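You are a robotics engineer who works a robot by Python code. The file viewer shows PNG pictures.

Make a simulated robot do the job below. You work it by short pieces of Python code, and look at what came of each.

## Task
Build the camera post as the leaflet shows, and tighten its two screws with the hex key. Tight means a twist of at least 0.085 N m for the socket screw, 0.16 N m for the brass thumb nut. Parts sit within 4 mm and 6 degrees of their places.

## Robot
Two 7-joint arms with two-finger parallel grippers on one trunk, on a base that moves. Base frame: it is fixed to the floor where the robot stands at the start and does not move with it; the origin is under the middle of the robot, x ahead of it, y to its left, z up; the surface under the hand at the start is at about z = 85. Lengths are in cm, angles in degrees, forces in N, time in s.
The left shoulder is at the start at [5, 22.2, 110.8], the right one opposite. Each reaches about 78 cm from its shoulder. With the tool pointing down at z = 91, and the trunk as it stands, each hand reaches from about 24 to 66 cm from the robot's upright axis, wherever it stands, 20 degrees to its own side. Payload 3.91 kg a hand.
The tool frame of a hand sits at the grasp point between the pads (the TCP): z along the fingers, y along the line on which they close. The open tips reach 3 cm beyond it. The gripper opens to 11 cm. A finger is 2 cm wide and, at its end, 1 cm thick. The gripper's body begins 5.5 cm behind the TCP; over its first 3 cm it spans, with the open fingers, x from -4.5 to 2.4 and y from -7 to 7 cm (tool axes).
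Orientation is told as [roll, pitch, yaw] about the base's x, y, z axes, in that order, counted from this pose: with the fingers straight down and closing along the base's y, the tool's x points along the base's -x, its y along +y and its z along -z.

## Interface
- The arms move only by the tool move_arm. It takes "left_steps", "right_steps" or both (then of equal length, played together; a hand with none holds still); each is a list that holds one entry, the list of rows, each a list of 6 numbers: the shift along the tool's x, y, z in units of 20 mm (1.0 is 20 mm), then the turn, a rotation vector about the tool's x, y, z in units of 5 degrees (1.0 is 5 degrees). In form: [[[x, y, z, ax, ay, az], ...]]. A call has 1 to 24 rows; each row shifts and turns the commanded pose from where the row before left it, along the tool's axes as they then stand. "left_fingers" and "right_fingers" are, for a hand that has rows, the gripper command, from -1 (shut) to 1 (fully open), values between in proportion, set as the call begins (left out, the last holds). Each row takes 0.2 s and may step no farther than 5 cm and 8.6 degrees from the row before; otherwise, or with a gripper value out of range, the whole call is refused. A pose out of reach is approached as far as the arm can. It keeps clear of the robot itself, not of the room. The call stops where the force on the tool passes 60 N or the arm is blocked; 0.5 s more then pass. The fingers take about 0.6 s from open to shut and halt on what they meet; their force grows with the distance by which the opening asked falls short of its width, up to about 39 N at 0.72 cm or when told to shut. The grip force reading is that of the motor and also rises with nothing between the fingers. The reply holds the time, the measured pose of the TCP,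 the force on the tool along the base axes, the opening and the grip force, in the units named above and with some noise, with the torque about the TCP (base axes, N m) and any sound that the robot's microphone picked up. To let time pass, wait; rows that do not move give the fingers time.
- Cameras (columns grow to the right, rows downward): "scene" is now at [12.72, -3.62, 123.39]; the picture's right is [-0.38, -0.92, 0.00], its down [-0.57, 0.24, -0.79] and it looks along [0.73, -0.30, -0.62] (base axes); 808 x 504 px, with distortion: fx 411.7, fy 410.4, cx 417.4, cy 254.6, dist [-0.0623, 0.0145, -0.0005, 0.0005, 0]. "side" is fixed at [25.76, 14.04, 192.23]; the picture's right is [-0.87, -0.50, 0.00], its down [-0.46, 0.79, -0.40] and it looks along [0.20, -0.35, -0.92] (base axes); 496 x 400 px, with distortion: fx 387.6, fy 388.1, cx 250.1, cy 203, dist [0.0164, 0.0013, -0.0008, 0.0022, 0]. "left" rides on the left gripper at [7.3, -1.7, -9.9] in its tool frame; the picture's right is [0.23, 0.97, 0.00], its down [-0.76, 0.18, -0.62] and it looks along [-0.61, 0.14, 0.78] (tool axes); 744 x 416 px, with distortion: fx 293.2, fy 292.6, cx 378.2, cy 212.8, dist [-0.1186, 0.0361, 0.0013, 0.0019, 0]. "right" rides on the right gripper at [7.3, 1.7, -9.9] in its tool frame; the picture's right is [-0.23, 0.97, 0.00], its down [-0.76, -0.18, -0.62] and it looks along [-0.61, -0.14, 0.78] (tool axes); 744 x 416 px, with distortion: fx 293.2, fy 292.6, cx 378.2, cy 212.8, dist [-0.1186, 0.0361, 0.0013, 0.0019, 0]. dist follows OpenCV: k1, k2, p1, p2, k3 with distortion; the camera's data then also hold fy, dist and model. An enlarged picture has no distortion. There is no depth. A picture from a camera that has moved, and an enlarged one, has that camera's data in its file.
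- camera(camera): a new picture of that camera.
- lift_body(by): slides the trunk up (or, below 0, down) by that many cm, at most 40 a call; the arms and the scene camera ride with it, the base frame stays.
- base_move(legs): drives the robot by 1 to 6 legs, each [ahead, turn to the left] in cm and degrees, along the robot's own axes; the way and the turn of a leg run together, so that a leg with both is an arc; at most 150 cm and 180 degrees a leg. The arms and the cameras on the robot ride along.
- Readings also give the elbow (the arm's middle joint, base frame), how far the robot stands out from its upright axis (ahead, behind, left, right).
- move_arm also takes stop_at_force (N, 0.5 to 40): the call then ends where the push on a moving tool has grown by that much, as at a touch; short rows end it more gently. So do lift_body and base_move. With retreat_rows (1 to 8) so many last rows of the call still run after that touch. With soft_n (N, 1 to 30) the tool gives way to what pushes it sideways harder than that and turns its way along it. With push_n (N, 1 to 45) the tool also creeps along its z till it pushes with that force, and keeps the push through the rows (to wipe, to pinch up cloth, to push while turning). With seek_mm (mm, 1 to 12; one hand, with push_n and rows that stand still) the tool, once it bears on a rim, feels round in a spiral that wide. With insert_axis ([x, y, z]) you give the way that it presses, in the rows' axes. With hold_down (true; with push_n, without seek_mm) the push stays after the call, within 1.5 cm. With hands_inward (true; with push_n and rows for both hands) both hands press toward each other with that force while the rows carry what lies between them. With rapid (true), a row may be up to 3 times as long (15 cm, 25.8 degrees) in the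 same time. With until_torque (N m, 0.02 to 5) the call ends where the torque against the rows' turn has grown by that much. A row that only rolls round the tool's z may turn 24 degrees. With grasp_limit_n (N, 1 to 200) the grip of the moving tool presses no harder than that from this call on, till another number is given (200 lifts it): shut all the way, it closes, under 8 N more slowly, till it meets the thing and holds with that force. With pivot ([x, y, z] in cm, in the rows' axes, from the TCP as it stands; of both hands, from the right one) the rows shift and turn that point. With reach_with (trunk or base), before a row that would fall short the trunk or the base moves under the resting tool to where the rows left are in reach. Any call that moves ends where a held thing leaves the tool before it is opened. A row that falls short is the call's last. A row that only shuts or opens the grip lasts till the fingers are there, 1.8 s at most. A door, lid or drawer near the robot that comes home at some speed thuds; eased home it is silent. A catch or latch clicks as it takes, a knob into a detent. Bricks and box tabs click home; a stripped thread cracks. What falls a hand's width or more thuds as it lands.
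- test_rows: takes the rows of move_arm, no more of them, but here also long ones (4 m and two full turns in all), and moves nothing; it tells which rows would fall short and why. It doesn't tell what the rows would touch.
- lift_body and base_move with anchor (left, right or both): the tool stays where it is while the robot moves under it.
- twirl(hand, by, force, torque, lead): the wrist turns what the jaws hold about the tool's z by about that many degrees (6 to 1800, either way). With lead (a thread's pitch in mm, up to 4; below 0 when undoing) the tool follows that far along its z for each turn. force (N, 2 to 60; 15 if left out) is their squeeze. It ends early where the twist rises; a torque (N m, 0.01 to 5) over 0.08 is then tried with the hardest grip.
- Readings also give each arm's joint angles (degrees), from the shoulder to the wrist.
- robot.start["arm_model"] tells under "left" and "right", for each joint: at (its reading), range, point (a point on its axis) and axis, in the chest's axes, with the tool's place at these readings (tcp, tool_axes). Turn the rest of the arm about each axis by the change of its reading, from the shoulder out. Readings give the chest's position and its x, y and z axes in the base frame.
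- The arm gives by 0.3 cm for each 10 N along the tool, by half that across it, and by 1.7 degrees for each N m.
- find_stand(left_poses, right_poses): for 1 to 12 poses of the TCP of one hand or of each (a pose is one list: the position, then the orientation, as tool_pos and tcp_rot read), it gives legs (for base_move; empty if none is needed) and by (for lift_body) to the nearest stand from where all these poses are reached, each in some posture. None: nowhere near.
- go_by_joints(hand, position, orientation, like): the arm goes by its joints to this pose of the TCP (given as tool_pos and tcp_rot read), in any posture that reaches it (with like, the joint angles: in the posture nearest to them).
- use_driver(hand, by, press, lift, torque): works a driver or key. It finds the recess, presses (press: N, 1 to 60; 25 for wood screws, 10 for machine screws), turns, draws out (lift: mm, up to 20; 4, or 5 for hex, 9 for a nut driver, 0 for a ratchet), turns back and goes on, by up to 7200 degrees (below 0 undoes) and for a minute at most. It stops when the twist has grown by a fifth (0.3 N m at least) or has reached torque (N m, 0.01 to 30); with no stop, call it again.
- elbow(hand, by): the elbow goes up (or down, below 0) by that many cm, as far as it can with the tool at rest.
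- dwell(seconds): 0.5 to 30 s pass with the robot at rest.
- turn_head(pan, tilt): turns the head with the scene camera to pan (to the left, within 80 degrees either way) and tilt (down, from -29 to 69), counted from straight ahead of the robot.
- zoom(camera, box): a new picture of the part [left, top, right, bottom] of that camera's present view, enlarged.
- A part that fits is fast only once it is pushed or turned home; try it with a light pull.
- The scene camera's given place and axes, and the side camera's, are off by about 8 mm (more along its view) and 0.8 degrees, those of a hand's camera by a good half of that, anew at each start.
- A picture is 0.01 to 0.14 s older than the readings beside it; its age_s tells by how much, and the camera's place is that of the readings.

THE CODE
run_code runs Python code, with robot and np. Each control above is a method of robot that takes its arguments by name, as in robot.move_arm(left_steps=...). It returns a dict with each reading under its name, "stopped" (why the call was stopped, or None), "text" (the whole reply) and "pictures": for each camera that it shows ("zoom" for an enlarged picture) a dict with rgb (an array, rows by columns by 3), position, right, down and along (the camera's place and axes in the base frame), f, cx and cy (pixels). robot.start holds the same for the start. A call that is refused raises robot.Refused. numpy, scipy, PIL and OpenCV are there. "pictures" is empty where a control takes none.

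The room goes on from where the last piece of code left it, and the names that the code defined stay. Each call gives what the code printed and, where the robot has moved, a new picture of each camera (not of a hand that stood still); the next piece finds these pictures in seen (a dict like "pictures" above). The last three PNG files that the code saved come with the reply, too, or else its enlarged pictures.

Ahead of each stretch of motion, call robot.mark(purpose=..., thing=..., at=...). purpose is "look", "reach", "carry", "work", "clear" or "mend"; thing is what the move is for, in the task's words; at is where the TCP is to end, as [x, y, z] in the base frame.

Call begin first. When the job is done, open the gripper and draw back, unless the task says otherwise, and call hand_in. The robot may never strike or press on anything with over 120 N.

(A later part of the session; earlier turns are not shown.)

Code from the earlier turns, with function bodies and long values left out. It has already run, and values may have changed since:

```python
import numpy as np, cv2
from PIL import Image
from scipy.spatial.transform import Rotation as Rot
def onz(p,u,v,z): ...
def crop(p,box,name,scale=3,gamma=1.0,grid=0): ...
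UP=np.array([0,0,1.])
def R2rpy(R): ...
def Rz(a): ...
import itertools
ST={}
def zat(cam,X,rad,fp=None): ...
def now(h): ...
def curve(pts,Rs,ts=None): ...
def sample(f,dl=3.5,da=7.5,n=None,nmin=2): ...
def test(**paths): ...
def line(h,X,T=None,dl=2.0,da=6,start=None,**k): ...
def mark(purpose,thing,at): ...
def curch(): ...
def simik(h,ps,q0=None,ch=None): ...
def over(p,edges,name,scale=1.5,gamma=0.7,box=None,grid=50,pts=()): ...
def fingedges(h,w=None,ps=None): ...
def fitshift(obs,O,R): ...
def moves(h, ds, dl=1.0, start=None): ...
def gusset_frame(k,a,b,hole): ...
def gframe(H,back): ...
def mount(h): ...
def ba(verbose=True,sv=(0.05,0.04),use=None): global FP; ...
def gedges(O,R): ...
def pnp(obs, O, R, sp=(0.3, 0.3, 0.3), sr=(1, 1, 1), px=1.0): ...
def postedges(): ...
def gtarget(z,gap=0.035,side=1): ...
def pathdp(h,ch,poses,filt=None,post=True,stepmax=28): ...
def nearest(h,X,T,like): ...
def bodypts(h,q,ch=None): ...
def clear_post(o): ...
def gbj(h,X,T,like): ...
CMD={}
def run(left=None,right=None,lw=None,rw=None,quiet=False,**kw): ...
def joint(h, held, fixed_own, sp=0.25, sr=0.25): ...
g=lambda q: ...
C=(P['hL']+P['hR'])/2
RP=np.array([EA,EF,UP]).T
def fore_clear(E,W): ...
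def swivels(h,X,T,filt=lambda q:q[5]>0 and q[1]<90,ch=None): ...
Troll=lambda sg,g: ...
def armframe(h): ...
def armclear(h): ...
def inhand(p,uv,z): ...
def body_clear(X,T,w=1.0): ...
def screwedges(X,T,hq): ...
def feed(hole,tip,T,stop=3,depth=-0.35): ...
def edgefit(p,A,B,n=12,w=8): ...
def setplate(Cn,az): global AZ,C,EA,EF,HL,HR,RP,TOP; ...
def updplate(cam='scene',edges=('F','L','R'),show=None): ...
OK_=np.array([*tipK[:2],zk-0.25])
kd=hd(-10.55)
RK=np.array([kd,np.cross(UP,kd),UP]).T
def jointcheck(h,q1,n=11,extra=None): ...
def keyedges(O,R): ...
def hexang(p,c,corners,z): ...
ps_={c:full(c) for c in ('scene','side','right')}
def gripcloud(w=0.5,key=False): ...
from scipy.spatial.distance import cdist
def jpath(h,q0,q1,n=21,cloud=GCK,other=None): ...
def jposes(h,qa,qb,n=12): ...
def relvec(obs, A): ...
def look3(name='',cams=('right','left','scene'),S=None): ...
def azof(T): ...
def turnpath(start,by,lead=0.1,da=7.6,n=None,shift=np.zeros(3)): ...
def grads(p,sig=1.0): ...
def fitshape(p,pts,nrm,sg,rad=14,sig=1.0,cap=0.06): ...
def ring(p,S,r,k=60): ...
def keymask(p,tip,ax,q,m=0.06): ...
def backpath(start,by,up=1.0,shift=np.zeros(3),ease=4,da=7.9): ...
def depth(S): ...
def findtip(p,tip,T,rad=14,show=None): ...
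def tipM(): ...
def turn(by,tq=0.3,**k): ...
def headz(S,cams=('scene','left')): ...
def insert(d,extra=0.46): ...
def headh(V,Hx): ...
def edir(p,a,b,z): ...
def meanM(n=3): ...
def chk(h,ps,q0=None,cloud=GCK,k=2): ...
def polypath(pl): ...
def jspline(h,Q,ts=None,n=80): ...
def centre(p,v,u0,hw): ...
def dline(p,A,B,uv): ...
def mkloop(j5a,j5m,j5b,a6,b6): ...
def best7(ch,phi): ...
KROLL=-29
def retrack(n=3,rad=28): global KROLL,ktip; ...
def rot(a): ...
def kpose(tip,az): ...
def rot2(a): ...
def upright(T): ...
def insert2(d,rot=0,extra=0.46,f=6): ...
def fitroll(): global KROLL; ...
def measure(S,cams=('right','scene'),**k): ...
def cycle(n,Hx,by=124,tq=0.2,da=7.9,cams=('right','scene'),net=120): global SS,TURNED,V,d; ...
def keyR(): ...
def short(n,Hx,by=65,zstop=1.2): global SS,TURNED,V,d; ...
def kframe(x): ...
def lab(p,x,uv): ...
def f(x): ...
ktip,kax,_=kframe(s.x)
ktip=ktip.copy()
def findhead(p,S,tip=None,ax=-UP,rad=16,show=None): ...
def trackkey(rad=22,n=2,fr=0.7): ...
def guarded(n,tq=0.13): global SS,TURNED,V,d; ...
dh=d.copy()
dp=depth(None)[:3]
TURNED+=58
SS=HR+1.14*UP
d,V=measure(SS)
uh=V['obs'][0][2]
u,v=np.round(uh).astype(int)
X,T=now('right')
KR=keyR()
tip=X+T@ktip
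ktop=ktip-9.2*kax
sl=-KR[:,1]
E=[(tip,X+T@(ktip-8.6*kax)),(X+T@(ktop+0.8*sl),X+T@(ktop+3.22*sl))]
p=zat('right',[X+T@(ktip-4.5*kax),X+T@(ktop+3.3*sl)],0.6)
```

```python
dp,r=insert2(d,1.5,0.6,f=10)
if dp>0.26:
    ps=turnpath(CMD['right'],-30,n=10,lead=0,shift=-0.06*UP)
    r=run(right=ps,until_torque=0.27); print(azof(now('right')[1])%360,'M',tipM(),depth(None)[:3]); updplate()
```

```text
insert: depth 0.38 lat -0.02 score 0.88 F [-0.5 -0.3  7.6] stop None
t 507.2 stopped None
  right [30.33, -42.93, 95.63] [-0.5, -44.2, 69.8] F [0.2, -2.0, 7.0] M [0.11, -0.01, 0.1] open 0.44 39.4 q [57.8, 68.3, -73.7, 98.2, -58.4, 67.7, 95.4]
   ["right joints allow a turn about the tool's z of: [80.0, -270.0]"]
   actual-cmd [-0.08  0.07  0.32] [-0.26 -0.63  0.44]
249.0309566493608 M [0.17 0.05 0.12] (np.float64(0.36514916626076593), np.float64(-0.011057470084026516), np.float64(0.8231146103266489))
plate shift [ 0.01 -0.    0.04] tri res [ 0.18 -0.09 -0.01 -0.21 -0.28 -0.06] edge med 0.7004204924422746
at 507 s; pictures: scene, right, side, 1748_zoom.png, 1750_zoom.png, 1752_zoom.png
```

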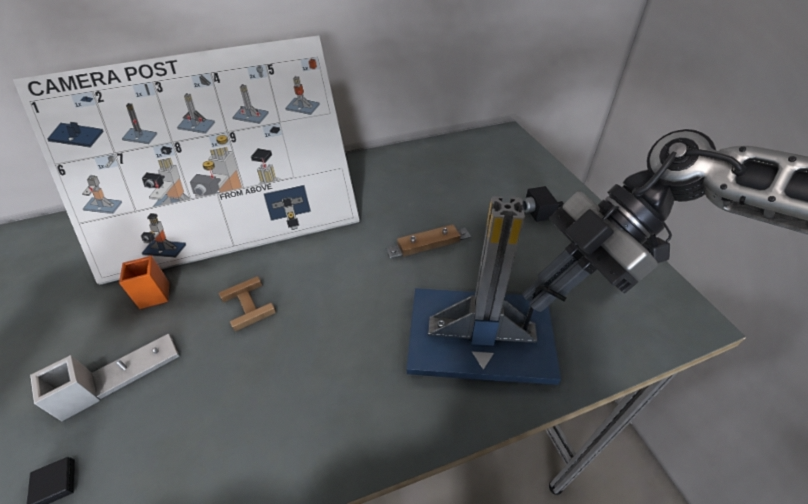

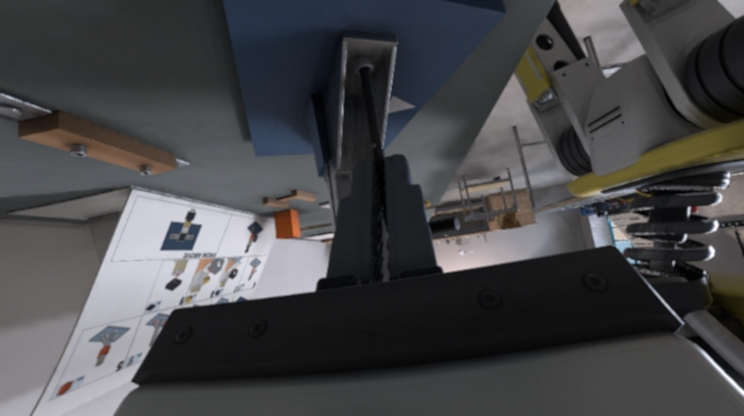

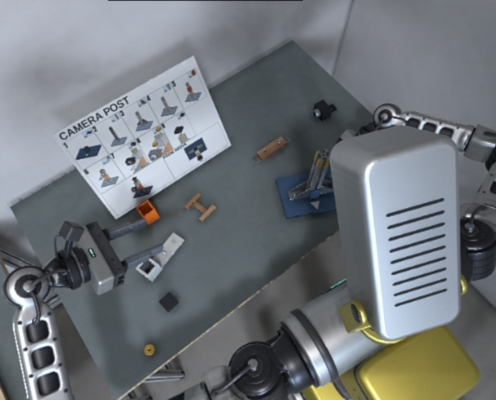

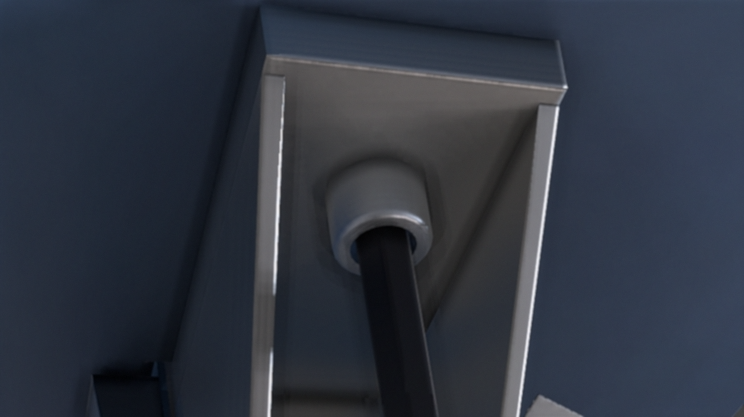

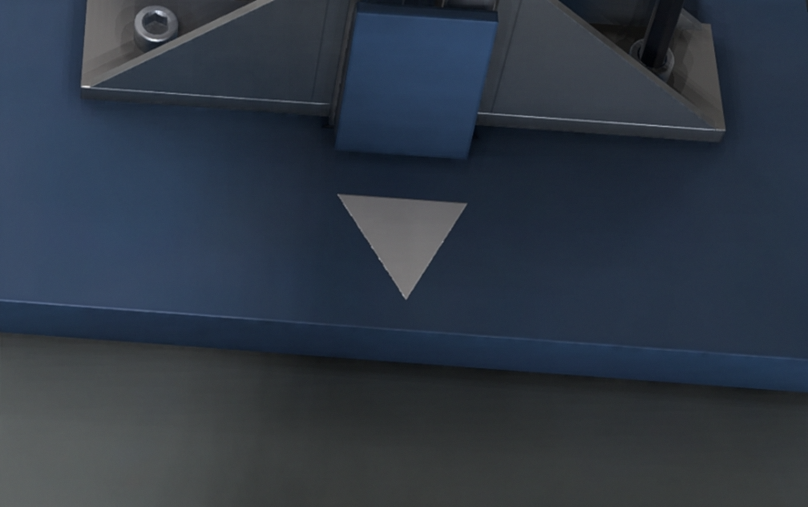

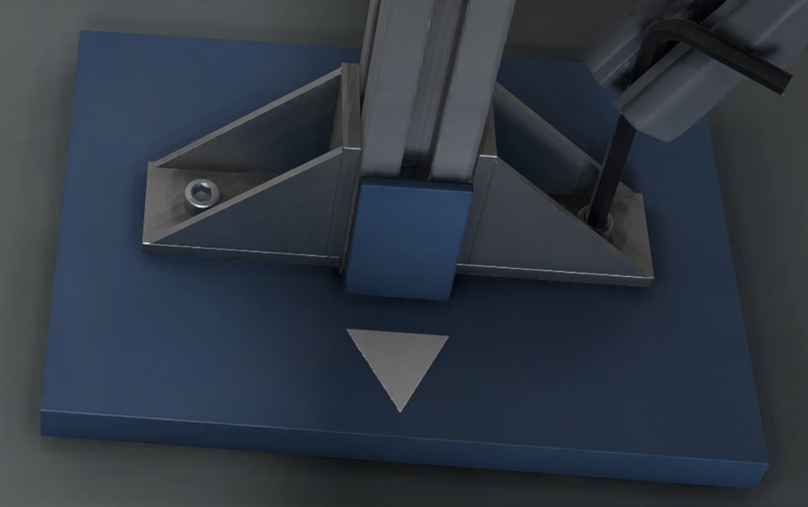

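```python
ps=turnpath(CMD['right'],-20,n=8,lead=0)
r=run(right=ps,until_torque=0.25); print(azof(now('right')[1])%360); meanM(2); updplate(); print(depth(None)[:3])
```

```text
t 509.1 stopped None
  right [29.91, -42.68, 95.42] [-0.5, -44.4, 49.3] F [-1.3, -2.5, 8.2] M [0.09, -0.07, 0.2] open 0.44 39.5 q [54.2, 76.9, -74.5, 110.0, -62.4, 48.4, 112.8]
   ["right joints allow a turn about the tool's z of: [60.0, -290.0]"]
   actual-cmd [-0.07  0.01  0.41] [-0.43 -0.59 -0.01]
228.61050920915952
  M at tip [0.21 0.12] F [-0.8 -1.4  8.4]
plate shift [-0.01 -0.   -0.08] tri res [ 0.18 -0.36 -0.06 -0.15 -0.24  0.06] edge med 0.7934156979740316
(np.float64(0.3588883303748647), np.float64(-0.01217814426451913), np.float64(0.8650047689375367))
at 510 s; pictures: scene, right, side, 1761_zoom.png, 1763_zoom.png, 1766_zoom.png
```

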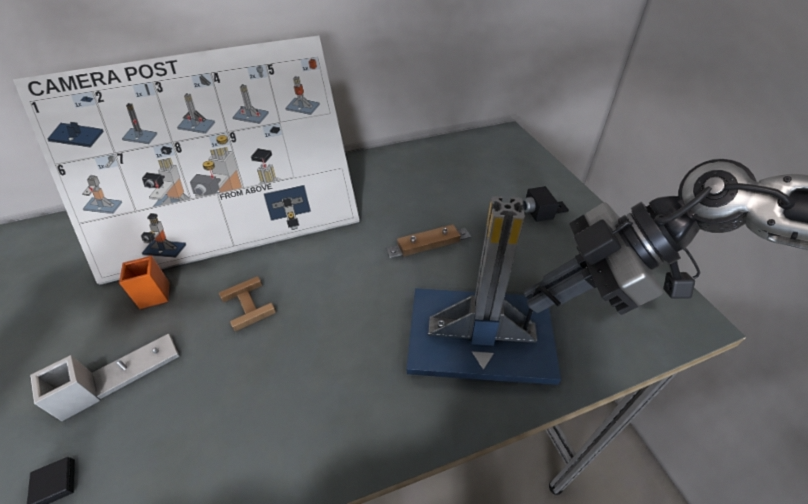

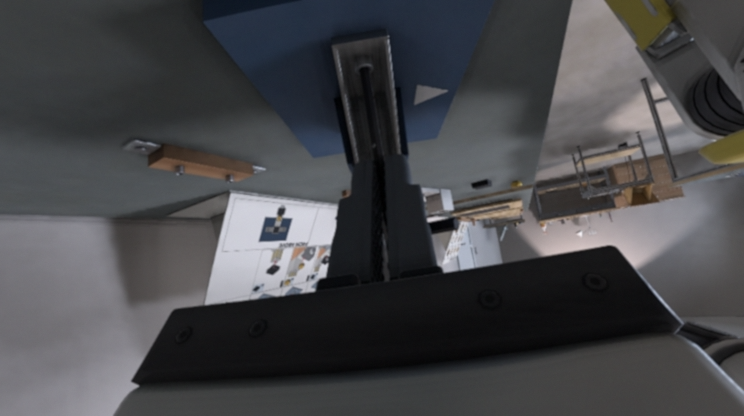

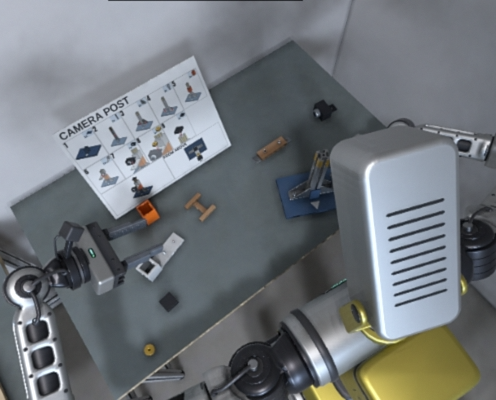

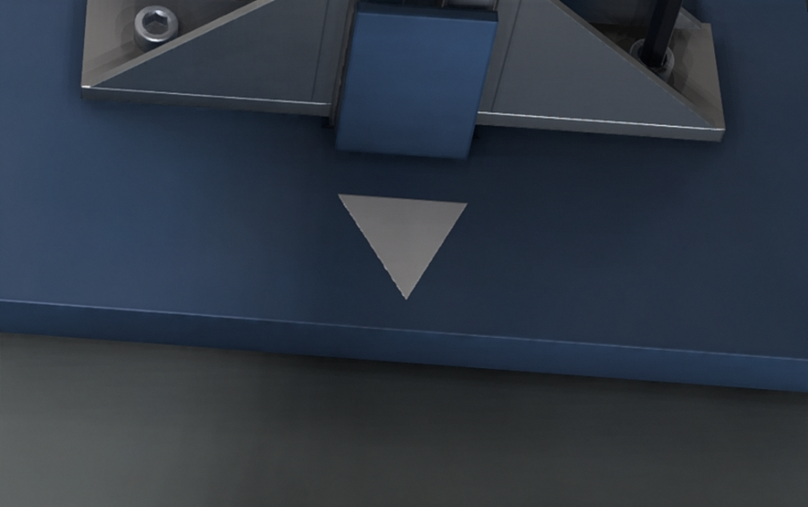

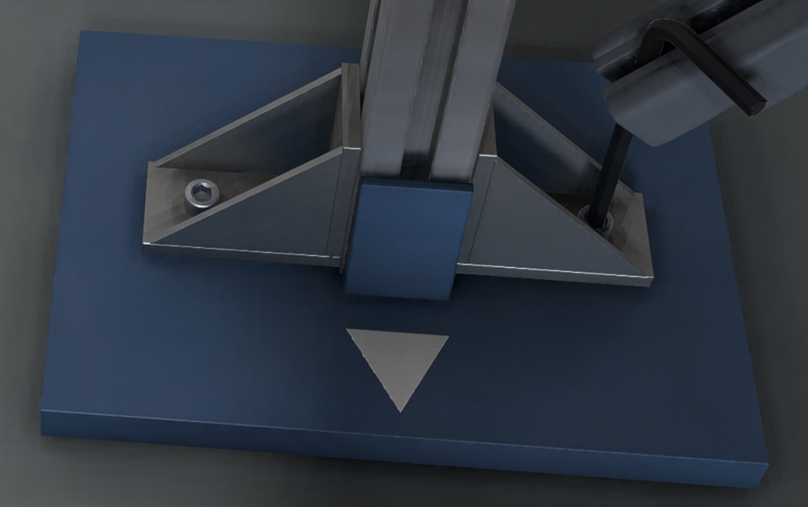

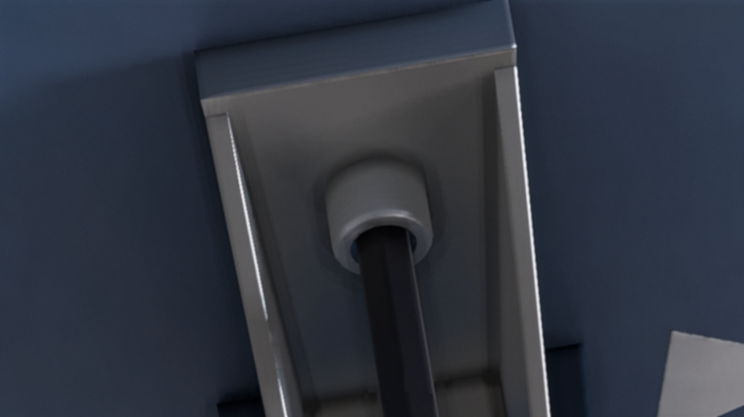

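```python
def restpose(lift=0,roll=22):
    Tr=Rot.from_rotvec(kd*np.radians(-roll)).as_matrix()@RK@keyR().T; return OK_+lift*UP-Tr@ktip,Tr
GCK=gripcloud(0.5,True)
Xr,Tr=restpose(); print(Xr,R2rpy(Tr)); swivels('right',Xr,Tr,filt=lambda q:q[5]>0 and q[1]<95)
Xc,Tc=CMD['right']; tip0=Xc+Tc@ktip
Xl,Tl=now('left'); LC=Xl+gripcloud(5)@Tl.T
Xp,Tp=restpose(4)
R1=Rz(np.radians(5))@Tc; X1=tip0+2*UP-R1@ktip
for name,pts,ts in (('over',[X1,X1+[-2,0,14],X1+[0,0,36],Xp+[-12,-6,30],Xp+[-3,0,8],Xp],[0,0.25,0.9,1]),('front',[X1,X1+[-1,0,9],X1+[-8,14,12],Xp+[-22,6,14],Xp+[-6,0,6],Xp],[0,0.3,0.9,1])):
    rv=Rot.from_matrix(Tp@R1.T).as_rotvec(); print(name,np.degrees(rv),np.degrees(np.linalg.norm(rv)))
    ps=sample(curve(pts,[R1,R1,Tp,Tp],ts),3.6,7.8); o,qe=chk('right',ps,k=3); print(len(ps),o.min(0),o[:,3].max())
```

```text
[ 60.09 -15.57  88.  ] [ -2.94  46.05 167.16]
   [  91  -21 -139   69 -137   40  115] elbow z 121 axis to post 14.1
   [  85  -15 -129   69 -142   46  106] elbow z 118 axis to post 11.1
   [  78  -10 -118   69 -148   51   96] elbow z 115 axis to post 8.6
   [  70   -7 -107   69 -154   55   87] elbow z 111 axis to post 7.3
   [  62   -5  -95   69 -161   58   77] elbow z 108 axis to post 7.9
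   [ 24 -21 -39  69 161  58  28] elbow z 98 axis to post 19.1
over [-95.07 -39.81  86.18] 134.3505321958245
   0 [ 57  76 -73 109 -61  55 111] err 0.0 tcp [ 30. -43.  97.] E [ -6. -52. 117.] post 2.3 fore 18.7 zmin 89.6
   3 [ 66  79 -67 114 -58  65 120] err 0.0 tcp [ 30. -42. 106.] E [ -7. -52. 120.] post 2.4 fore 22.0 zmin 98.3
   6 [ 78  72 -61 114 -58  76 134] err 0.0 tcp [ 32. -40. 115.] E [ -3. -53. 121.] post 0.0 fore 26.3 zmin 107.6
   9 [ 87  58 -60 113 -68  84 131] err 0.0 tcp [ 35. -36. 119.] E [  4. -54. 122.] post 3.9 fore 27.5 zmin 111.0
   12 [ 92  43 -65 112 -81  86 123] err 0.0 tcp [ 40. -31. 119.] E [ 12. -52. 124.] post 9.4 fore 25.1 zmin 111.3
   15 [ 93  28 -74 109 -97  84 114] err 0.0 tcp [ 46. -26. 115.] E [ 19. -49. 124.] post 12.3 fore 20.8 zmin 108.6
   18 [  91   15  -85  103 -115   78  104] err 0.0 tcp [ 51. -21. 109.] E [ 24. -44. 123.] post 15.1 fore 16.2 zmin 103.6
   21 [  87    4  -98   94 -133   69   94] err 0.0 tcp [ 56. -18. 102.] E [ 27. -39. 120.] post 18.3 fore 12.2 zmin 97.6
   24 [  81   -5 -110   79 -145   58   91] err 0.0 tcp [ 60. -16.  93.] E [ 29. -35. 117.] post 21.3 fore 9.1 zmin 90.3
   25 [  80   -7 -111   75 -146   56   91] err 0.0 tcp [ 60. -16.  92.] E [ 29. -34. 116.] post 21.5 fore 8.8 zmin 88.8
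26 [ 0.    8.81 88.77  0.  ] 8.306456867332634e-06
front [-95.07 -39.81  86.18] 134.3505321958245
   0 [ 57  76 -73 109 -61  55 111] err 0.0 tcp [ 30. -43.  97.] E [ -6. -52. 117.] post 2.3 fore 18.7 zmin 89.6
   3 [ 63  81 -70 123 -63  57 125] err 0.0 tcp [ 29. -38. 104.] E [ -8. -52. 119.] post 2.0 fore 19.0 zmin 96.1
   6 [ 68  71 -70 135 -79  58 143] err 0.0 tcp [ 30. -30. 106.] E [ -3. -53. 118.] post 1.9 fore 16.5 zmin 97.8
   9 [ 75  53 -74 137 -97  68 148] err 0.0 tcp [ 33. -25. 105.] E [  7. -53. 117.] post 2.3 fore 16.6 zmin 97.7
   12 [  80   34  -81  131 -111   76  143] err 0.0 tcp [ 37. -20. 104.] E [ 16. -50. 117.] post 4.2 fore 15.1 zmin 97.0
   15 [  83   18  -90  120 -122   78  131] err 0.0 tcp [ 43. -17. 102.] E [ 23. -45. 118.] post 10.0 fore 12.8 zmin 95.9
   18 [  85    7  -99  107 -131   75  115] err 0.0 tcp [ 49. -15.  99.] E [ 26. -41. 119.] post 16.3 fore 11.6 zmin 94.4
   21 [  86   -1 -108   94 -141   66  101] err 0.0 tcp [ 54. -15.  96.] E [ 28. -37. 119.] post 19.4 fore 10.8 zmin 92.6
   24 [  82   -8 -114   75 -144   55   93] err 0.0 tcp [ 60. -16.  92.] E [ 30. -34. 117.] post 21.5 fore 9.4 zmin 88.8
25 [ 1.93  9.45 88.77  0.  ] 4.287096915324744e-06
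at 510 s; pictures: none, as the robot has not moved
```

```python
pts=[X1,X1+[-1.5,-0.5,8],X1+[-16,14,12],Xp+[-30,10,15],Xp+[-6,0,6],Xp]
pc=sample(curve(pts,[R1,R1,Tp,Tp],[0,0.3,0.9,1]),3.6,7.8); o,qe=chk('right',pc,k=2); print(len(pc),o.min(0))
print([np.round((X+T@ktip-C)@RP,1).tolist() for X,T in pc[:6]])
ch=curch(); print('to chest',min(np.min(np.hypot(*((X+GCK@T.T-ch[0])@ch[1])[:,:2].T)) for X,T in pc),'to left',min(cdist(X+GCK@T.T,LC).min() for X,T in pc))
pw=[(Xc,Tc)]
for dz,a in((0.25,3),(0.55,4.5),(1.0,5)):
    R=Rz(np.radians(a))@Tc; pw.append((tip0+dz*UP-R@ktip,R))
ps=pw+pc; print(test(right=ps))
```

```text
0 [ 57  76 -73 109 -61  55 111] err 0.0 tcp [ 30. -43.  97.] E [ -6. -52. 117.] post 2.3 fore 18.7 zmin 89.6
   2 [ 60  82 -71 117 -60  57 116] err 0.0 tcp [ 28. -41. 101.] E [ -8. -52. 119.] post 2.8 fore 20.1 zmin 93.7
   4 [ 62  87 -70 132 -63  54 128] err 0.0 tcp [ 26. -35. 104.] E [-10. -51. 121.] post 5.5 fore 20.1 zmin 96.8
   6 [ 64  82 -68 141 -75  54 139] err 0.0 tcp [ 25. -31. 105.] E [ -8. -52. 120.] post 5.8 fore 19.4 zmin 97.6
   8 [ 68  71 -68 144 -89  62 148] err 1.8 tcp [ 26. -27. 106.] E [ -3. -53. 118.] post 6.8 fore 18.7 zmin 97.8
   10 [  72   55  -71  144 -102   72  153] err 2.3 tcp [ 28. -23. 105.] E [  5. -53. 117.] post 5.5 fore 18.7 zmin 97.7
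   12 [  74   38  -76  143 -111   81  152] err 0.0 tcp [ 31. -20. 105.] E [ 14. -51. 116.] post 6.7 fore 17.7 zmin 97.3
   14 [  77   26  -82  136 -119   85  145] err 0.0 tcp [ 35. -17. 104.] E [ 19. -48. 116.] post 7.7 fore 14.7 zmin 96.8
   16 [  80   17  -89  127 -126   85  134] err 0.0 tcp [ 40. -16. 102.] E [ 23. -44. 117.] post 10.3 fore 12.6 zmin 96.0
   18 [  82   10  -95  116 -132   82  122] err 0.0 tcp [ 44. -15. 100.] E [ 25. -42. 118.] post 15.0 fore 11.4 zmin 95.0
   20 [  84    4 -101  106 -138   76  110] err 0.0 tcp [ 49. -14.  98.] E [ 27. -39. 118.] post 17.7 fore 10.9 zmin 93.9
   22 [  85   -1 -108   95 -143   68  101] err 0.0 tcp [ 54. -15.  96.] E [ 28. -37. 119.] post 19.5 fore 10.6 zmin 92.5
   24 [  83   -6 -113   80 -145   57   94] err 0.0 tcp [ 59. -15.  93.] E [ 29. -35. 117.] post 21.2 fore 9.6 zmin 89.8
   25 [  81   -8 -113   75 -145   55   93] err 0.0 tcp [ 60. -16.  92.] E [ 30. -34. 117.] post 21.5 fore 9.3 zmin 88.8
26 [ 2.3   9.35 88.77  0.  ]
[[-5.4, 0.1, 2.5], [-5.6, 0.5, 4.0], [-5.8, 2.7, 6.6], [-5.2, 5.5, 8.5], [-3.9, 8.4, 9.7], [-2.1, 10.8, 10.5]]
to chest 21.80245898262345 to left 17.480213331329548
right hand would fall short: row 10, 11, 12, 13 (row 10: joint 4 at its end (1 is at the shoulder); short by 2.0 cm and 8.0 degrees; another posture of the arm reaches the last pose; with reach_with the robot looks for a place from which the rows are in reach)
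at 510 s; pictures: scene, side
```

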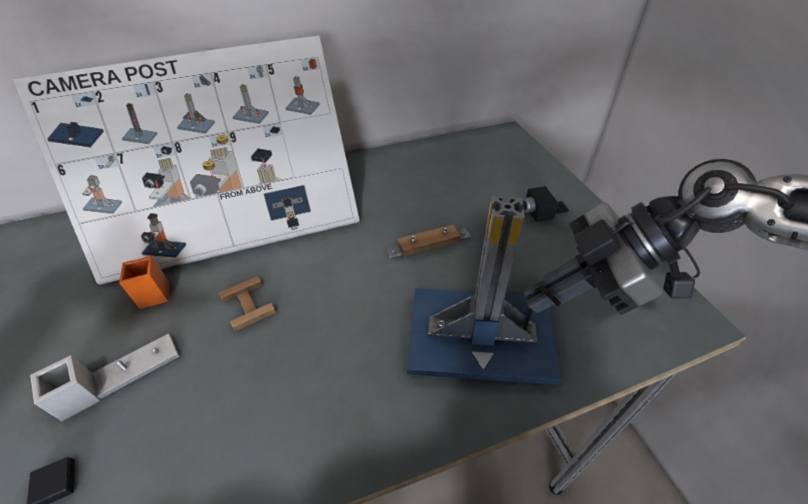

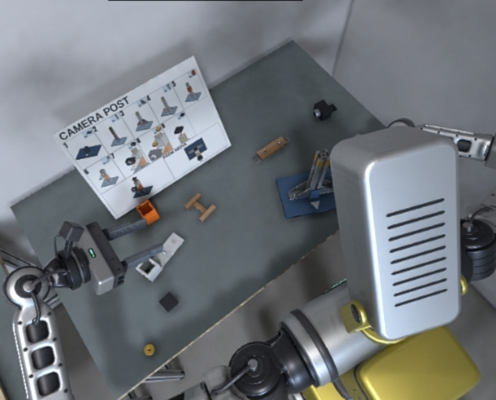

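```python
best=[]
for a,b,t1 in itertools.product(([-12,15,6],[-10,16,7],[-13,13,8],[-8,18,5]),([-26,10,9],[-22,10,10],[-26,6,11]),(0.2,0.35)):
    pts=[X1,X1+[-1,-0.5,7],X1+a,Xp+b,Xp+[-6,0,5],Xp]
    pc=sample(curve(pts,[R1,R1,Tp,Tp],[0,t1,0.9,1]),3.6,7.8); o,qe=chk('right',pc,k=0); qs=np.array([x[0] for x in simik('right',pc)])
    best.append((round(o[3:,0].min(),1),qs[:,3].max().round(),qs[:,6].max().round(),round(o[:,1].min(),1),round(o[3:-2,2].min(),1),a,b,t1,pc))
for b in sorted(best,key=lambda t:-t[0]): print(b[:-1])
```

```text
(np.float64(3.0), np.float64(141.0), np.float64(154.0), np.float64(9.4), np.float64(91.2), [-13, 13, 8], [-26, 10, 9], 0.35)
(np.float64(2.7), np.float64(141.0), np.float64(155.0), np.float64(9.4), np.float64(91.2), [-12, 15, 6], [-26, 10, 9], 0.35)
(np.float64(2.6), np.float64(144.0), np.float64(145.0), np.float64(9.3), np.float64(91.2), [-12, 15, 6], [-26, 10, 9], 0.2)
(np.float64(2.6), np.float64(144.0), np.float64(144.0), np.float64(9.3), np.float64(91.2), [-13, 13, 8], [-26, 10, 9], 0.2)
(np.float64(2.4), np.float64(143.0), np.float64(141.0), np.float64(9.2), np.float64(91.4), [-13, 13, 8], [-26, 6, 11], 0.2)
(np.float64(2.3), np.float64(139.0), np.float64(155.0), np.float64(9.4), np.float64(91.3), [-12, 15, 6], [-22, 10, 10], 0.35)
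(np.float64(2.3), np.float64(140.0), np.float64(152.0), np.float64(9.4), np.float64(91.3), [-12, 15, 6], [-26, 6, 11], 0.35)
(np.float64(2.3), np.float64(143.0), np.float64(145.0), np.float64(9.4), np.float64(91.2), [-10, 16, 7], [-26, 10, 9], 0.2)
(np.float64(2.2), np.float64(139.0), np.float64(154.0), np.float64(9.4), np.float64(91.3), [-13, 13, 8], [-22, 10, 10], 0.35)
(np.float64(2.1), np.float64(140.0), np.float64(156.0), np.float64(9.4), np.float64(91.2), [-10, 16, 7], [-26, 10, 9], 0.35)
(np.float64(2.1), np.float64(142.0), np.float64(143.0), np.float64(9.3), np.float64(91.4), [-10, 16, 7], [-26, 6, 11], 0.2)
(np.float64(2.1), np.float64(139.0), np.float64(153.0), np.float64(9.4), np.float64(91.3), [-10, 16, 7], [-26, 6, 11], 0.35)
(np.float64(2.1), np.float64(142.0), np.float64(143.0), np.float64(9.3), np.float64(91.3), [-13, 13, 8], [-22, 10, 10], 0.2)
(np.float64(2.0), np.float64(143.0), np.float64(142.0), np.float64(9.2), np.float64(91.3), [-12, 15, 6], [-26, 6, 11], 0.2)
(np.float64(2.0), np.float64(141.0), np.float64(151.0), np.float64(9.4), np.float64(91.4), [-13, 13, 8], [-26, 6, 11], 0.35)
(np.float64(1.9), np.float64(142.0), np.float64(144.0), np.float64(9.3), np.float64(91.3), [-12, 15, 6], [-22, 10, 10], 0.2)
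(np.float64(1.7), np.float64(141.0), np.float64(145.0), np.float64(9.3), np.float64(91.3), [-10, 16, 7], [-22, 10, 10], 0.2)
(np.float64(1.7), np.float64(138.0), np.float64(156.0), np.float64(9.4), np.float64(91.3), [-10, 16, 7], [-22, 10, 10], 0.35)
(np.float64(1.6), np.float64(141.0), np.float64(144.0), np.float64(9.3), np.float64(91.3), [-8, 18, 5], [-26, 6, 11], 0.2)
(np.float64(1.5), np.float64(142.0), np.float64(146.0), np.float64(9.4), np.float64(91.2), [-8, 18, 5], [-26, 10, 9], 0.2)
(np.float64(1.5), np.float64(139.0), np.float64(157.0), np.float64(9.4), np.float64(91.2), [-8, 18, 5], [-26, 10, 9], 0.35)
(np.float64(1.5), np.float64(138.0), np.float64(154.0), np.float64(9.4), np.float64(91.3), [-8, 18, 5], [-26, 6, 11], 0.35)
(np.float64(1.1), np.float64(140.0), np.float64(146.0), np.float64(9.4), np.float64(91.3), [-8, 18, 5], [-22, 10, 10], 0.2)
(np.float64(1.1), np.float64(137.0), np.float64(157.0), np.float64(9.4), np.float64(91.3), [-8, 18, 5], [-22, 10, 10], 0.35)
at 510 s; pictures: none, as the robot has not moved
```

```python
pc=sorted(best,key=lambda t:-t[0])[0][-1]
ps=pw+pc; tt=test(right=ps); print(len(ps),tt); print([np.round((X+T@ktip-C)@RP,1).tolist() for X,T in pc[:6]])
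assert tt.startswith('every')
mark('carry','hex key',Xr)
r=run(right=ps[:19]); armclear('right')
o,qe=chk('right',ps[18:],k=3)
if not r['stopped'] and o[:,1].min()>6.5 and o[:,3].max()<0.3:
    r=run(right=ps[18:]); armclear('right')
```

```text
30 every row is in reach
[[-5.4, 0.1, 2.5], [-5.6, 0.5, 4.0], [-5.3, 3.0, 6.3], [-4.0, 6.0, 7.4], [-1.9, 8.7, 7.9], [0.7, 10.9, 8.1]]
t 513.7 stopped None
  right [38.66, -17.41, 100.11] [-26.8, 0.0, 110.4] F [0.5, -0.4, -0.9] M [-0.01, -0.03, 0.0] open 0.44 39.0 q [77.1, 24.5, -88.6, 128.0, -123.0, 77.5, 143.3]
   ["right joints allow a turn about the tool's z of: [70.0, -360.0]"]
   actual-cmd [ 0.   -0.27  0.03] [-0.14 -0.24 -0.09]
  elbow [ 19.77 -46.97 115.37] forearm axis to post 12.2
   0 [  77   24  -89  128 -123   78  144] err 0.0 tcp [ 38. -17. 100.] E [ 20. -47. 115.] post 6.9 fore 12.2 zmin 93.1
   3 [  81   12  -96  115 -130   77  128] err 0.0 tcp [ 44. -15.  98.] E [ 25. -42. 117.] post 12.5 fore 10.6 zmin 92.5
   6 [  84    3 -104  102 -137   72  112] err 0.0 tcp [ 50. -14.  96.] E [ 27. -39. 118.] post 18.1 fore 10.5 zmin 91.9
   9 [  86   -4 -113   90 -145   63   99] err 0.0 tcp [ 56. -15.  94.] E [ 29. -36. 119.] post 20.0 fore 10.4 zmin 91.2
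   11 [  82   -8 -114   75 -144   55   93] err 0.0 tcp [ 60. -16.  92.] E [ 30. -34. 117.] post 21.5 fore 9.4 zmin 88.8
t 516.2 stopped None
  right [60.21, -15.96, 92.09] [-3.3, 46.1, 166.8] F [0.3, -0.1, -0.2] M [-0.04, 0.01, -0.01] open 0.41 38.6 q [82.0, -7.2, -113.3, 75.4, -144.3, 54.5, 92.8]
   ["right joints allow a turn about the tool's z of: [100.0, -290.0]"]
   actual-cmd [-0.12 -0.33  0.21] [ 0.08 -0.27 -0.05]
  elbow [ 29.49 -34.1  116.82] forearm axis to post 9.2
at 516 s; pictures: scene, right, side
```

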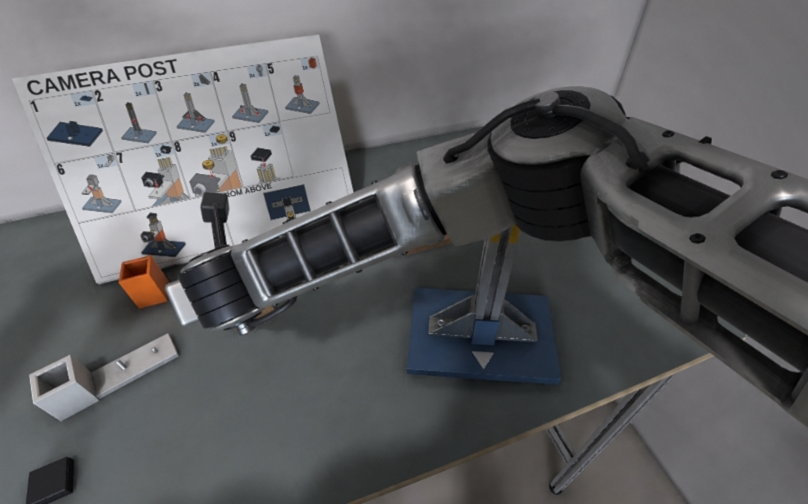

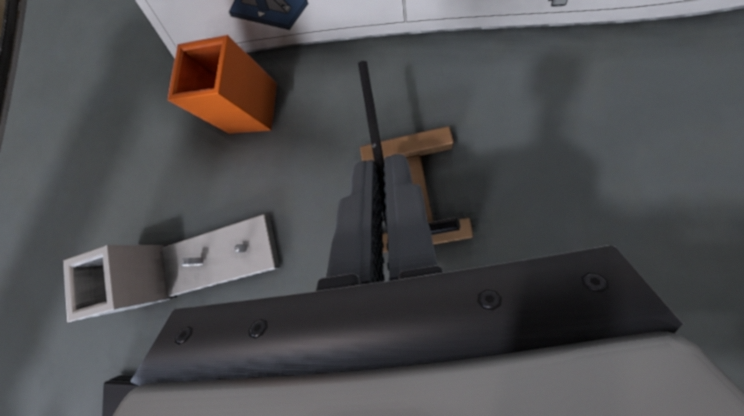

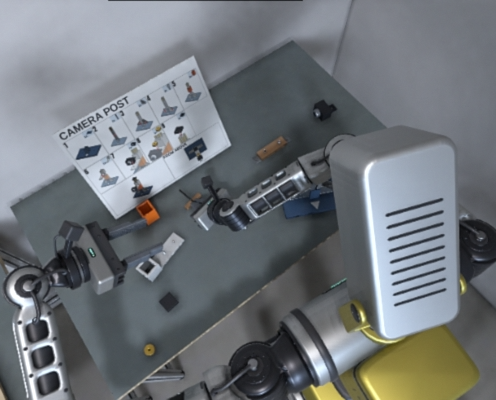

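```python
trackkey(); fitroll(); print(ktip,np.degrees(np.arctan(kax[:2]/kax[2])),KROLL)
p0=ps_['right']; zr=86.1
cor=[onz(p0,u/1.6,v/1.6,zr) for u,v in((566,217),(735,182),(744,207),(782,347),(790,371))]
X,T=now('right'); Xr,Tr=restpose()
p=zat('right',cor+[OK_],1.5); V20={'right':p}
over(p,keyedges(OK_,RK)+fingedges('right',0.44,(Xr,Tr)),'a.png',scale=1.6,gamma=0.6,pts=cor)
over(p0,keyedges(OK_,RK),'b.png',scale=4,gamma=0.6,pts=cor,box=(320,70,520,280))
p=zat('left',[OK_,X],2.5); V20['left']=p; over(p,keyedges(OK_,RK)+[(X+T@ktip,X+T@(ktip-8*kax))],'c.png',scale=1.6,gamma=0.6,pts=cor)
```

```text
[ 4.61 -0.05  6.99] [44.54 -0.44] -24.976421289107165
at 516 s; pictures: a.png, b.png, c.png
```

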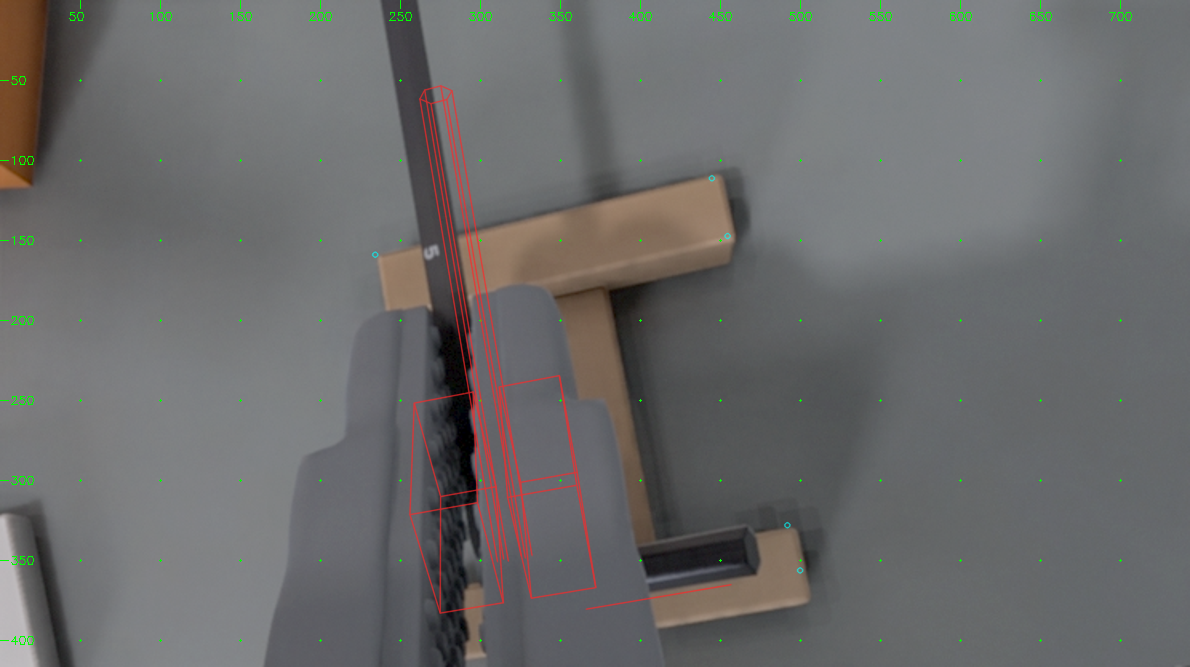

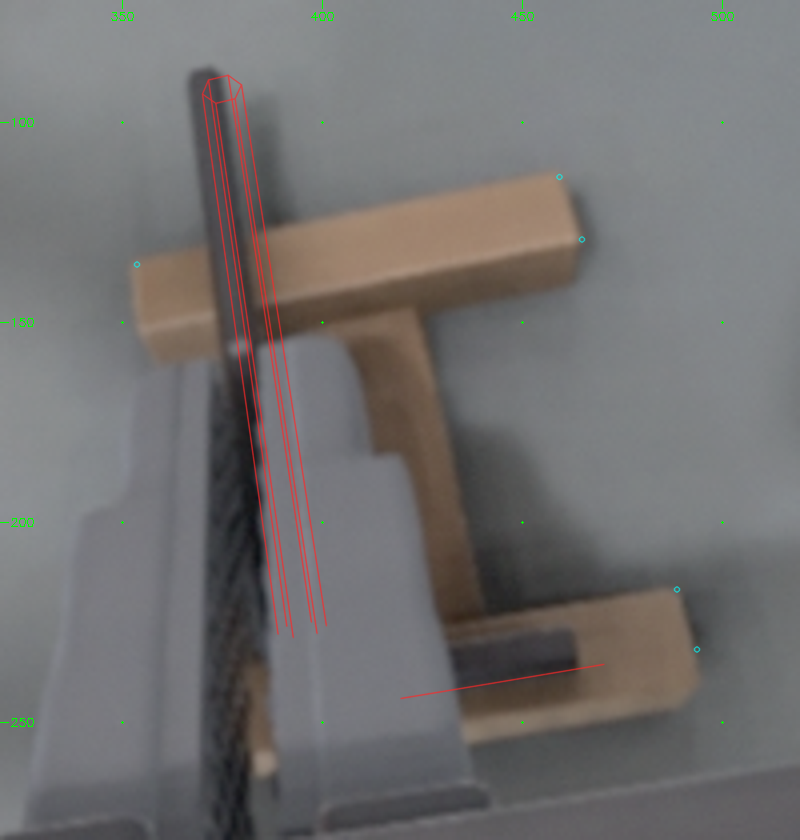

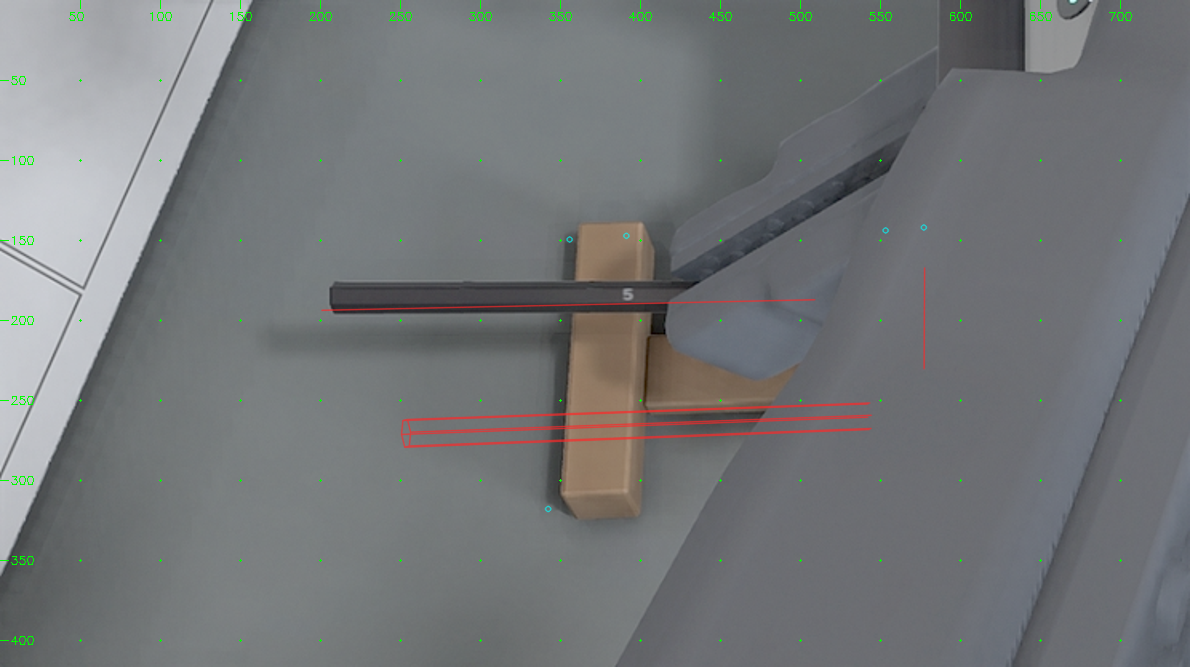

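```python
lf=np.cross(UP,kd)
Xr,Tr=restpose(); Xr=Xr+0.35*lf
X,T=now('right')
ps=line('right',Xr+0.7*UP,Tr,dl=1.2,start=(X,T))
mark('carry','hex key',Xr)
r=run(right=ps)
r=run(right=moves('right',[-1.0*UP],dl=0.17,start=CMD['right']),stop_at_force=2.0); armclear('right')
X,T=now('right'); print(X+T@ktip,OK_)
p=zat('right',cor+[OK_],1.5); over(p,[],'a.png',scale=1.6,gamma=0.6,pts=cor)
p=zat('left',[OK_,X],2.5); over(p,[],'c.png',scale=1.6,gamma=0.6)
```

```text
t 517.6 stopped None
  right [60.0, -15.1, 88.61] [-3.9, 45.6, 166.4] F [-0.6, -0.1, -0.6] M [0.01, -0.04, 0.03] open 0.41 39.0 q [77.4, -9.8, -115.9, 70.4, -147.5, 51.9, 95.1]
   ["right joints allow a turn about the tool's z of: [100.0, -290.0]"]
   actual-cmd [-0.09 -0.07  0.08] [-0.2  -0.25 -0.01]
t 518.7 stopped stopped in row 3 (right hand): the force on the tool changed by as much as was asked; the commanded pose now lies on the row's line, as far along as the tool got
  right [60.0, -15.32, 88.36] [-3.9, 45.6, 166.4] F [-0.5, -0.4, 0.1] M [-0.02, -0.02, -0.01] open 0.41 39.1 q [77.0, -9.8, -116.0, 70.1, -147.9, 51.8, 95.1]
   ["right joints allow a turn about the tool's z of: [100.0, -290.0]", "stopped in row 3 (right hand): the force on the tool changed by as much as was asked; the commanded pose now lies on the row's line, as far along as the tool got"]
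  elbow [ 29.45 -32.49 114.41] forearm axis to post 8.4
[ 67.98 -16.37  86.71] [ 68.18 -17.01  86.37]
at 519 s; pictures: scene, right, side, a.png, c.png
```

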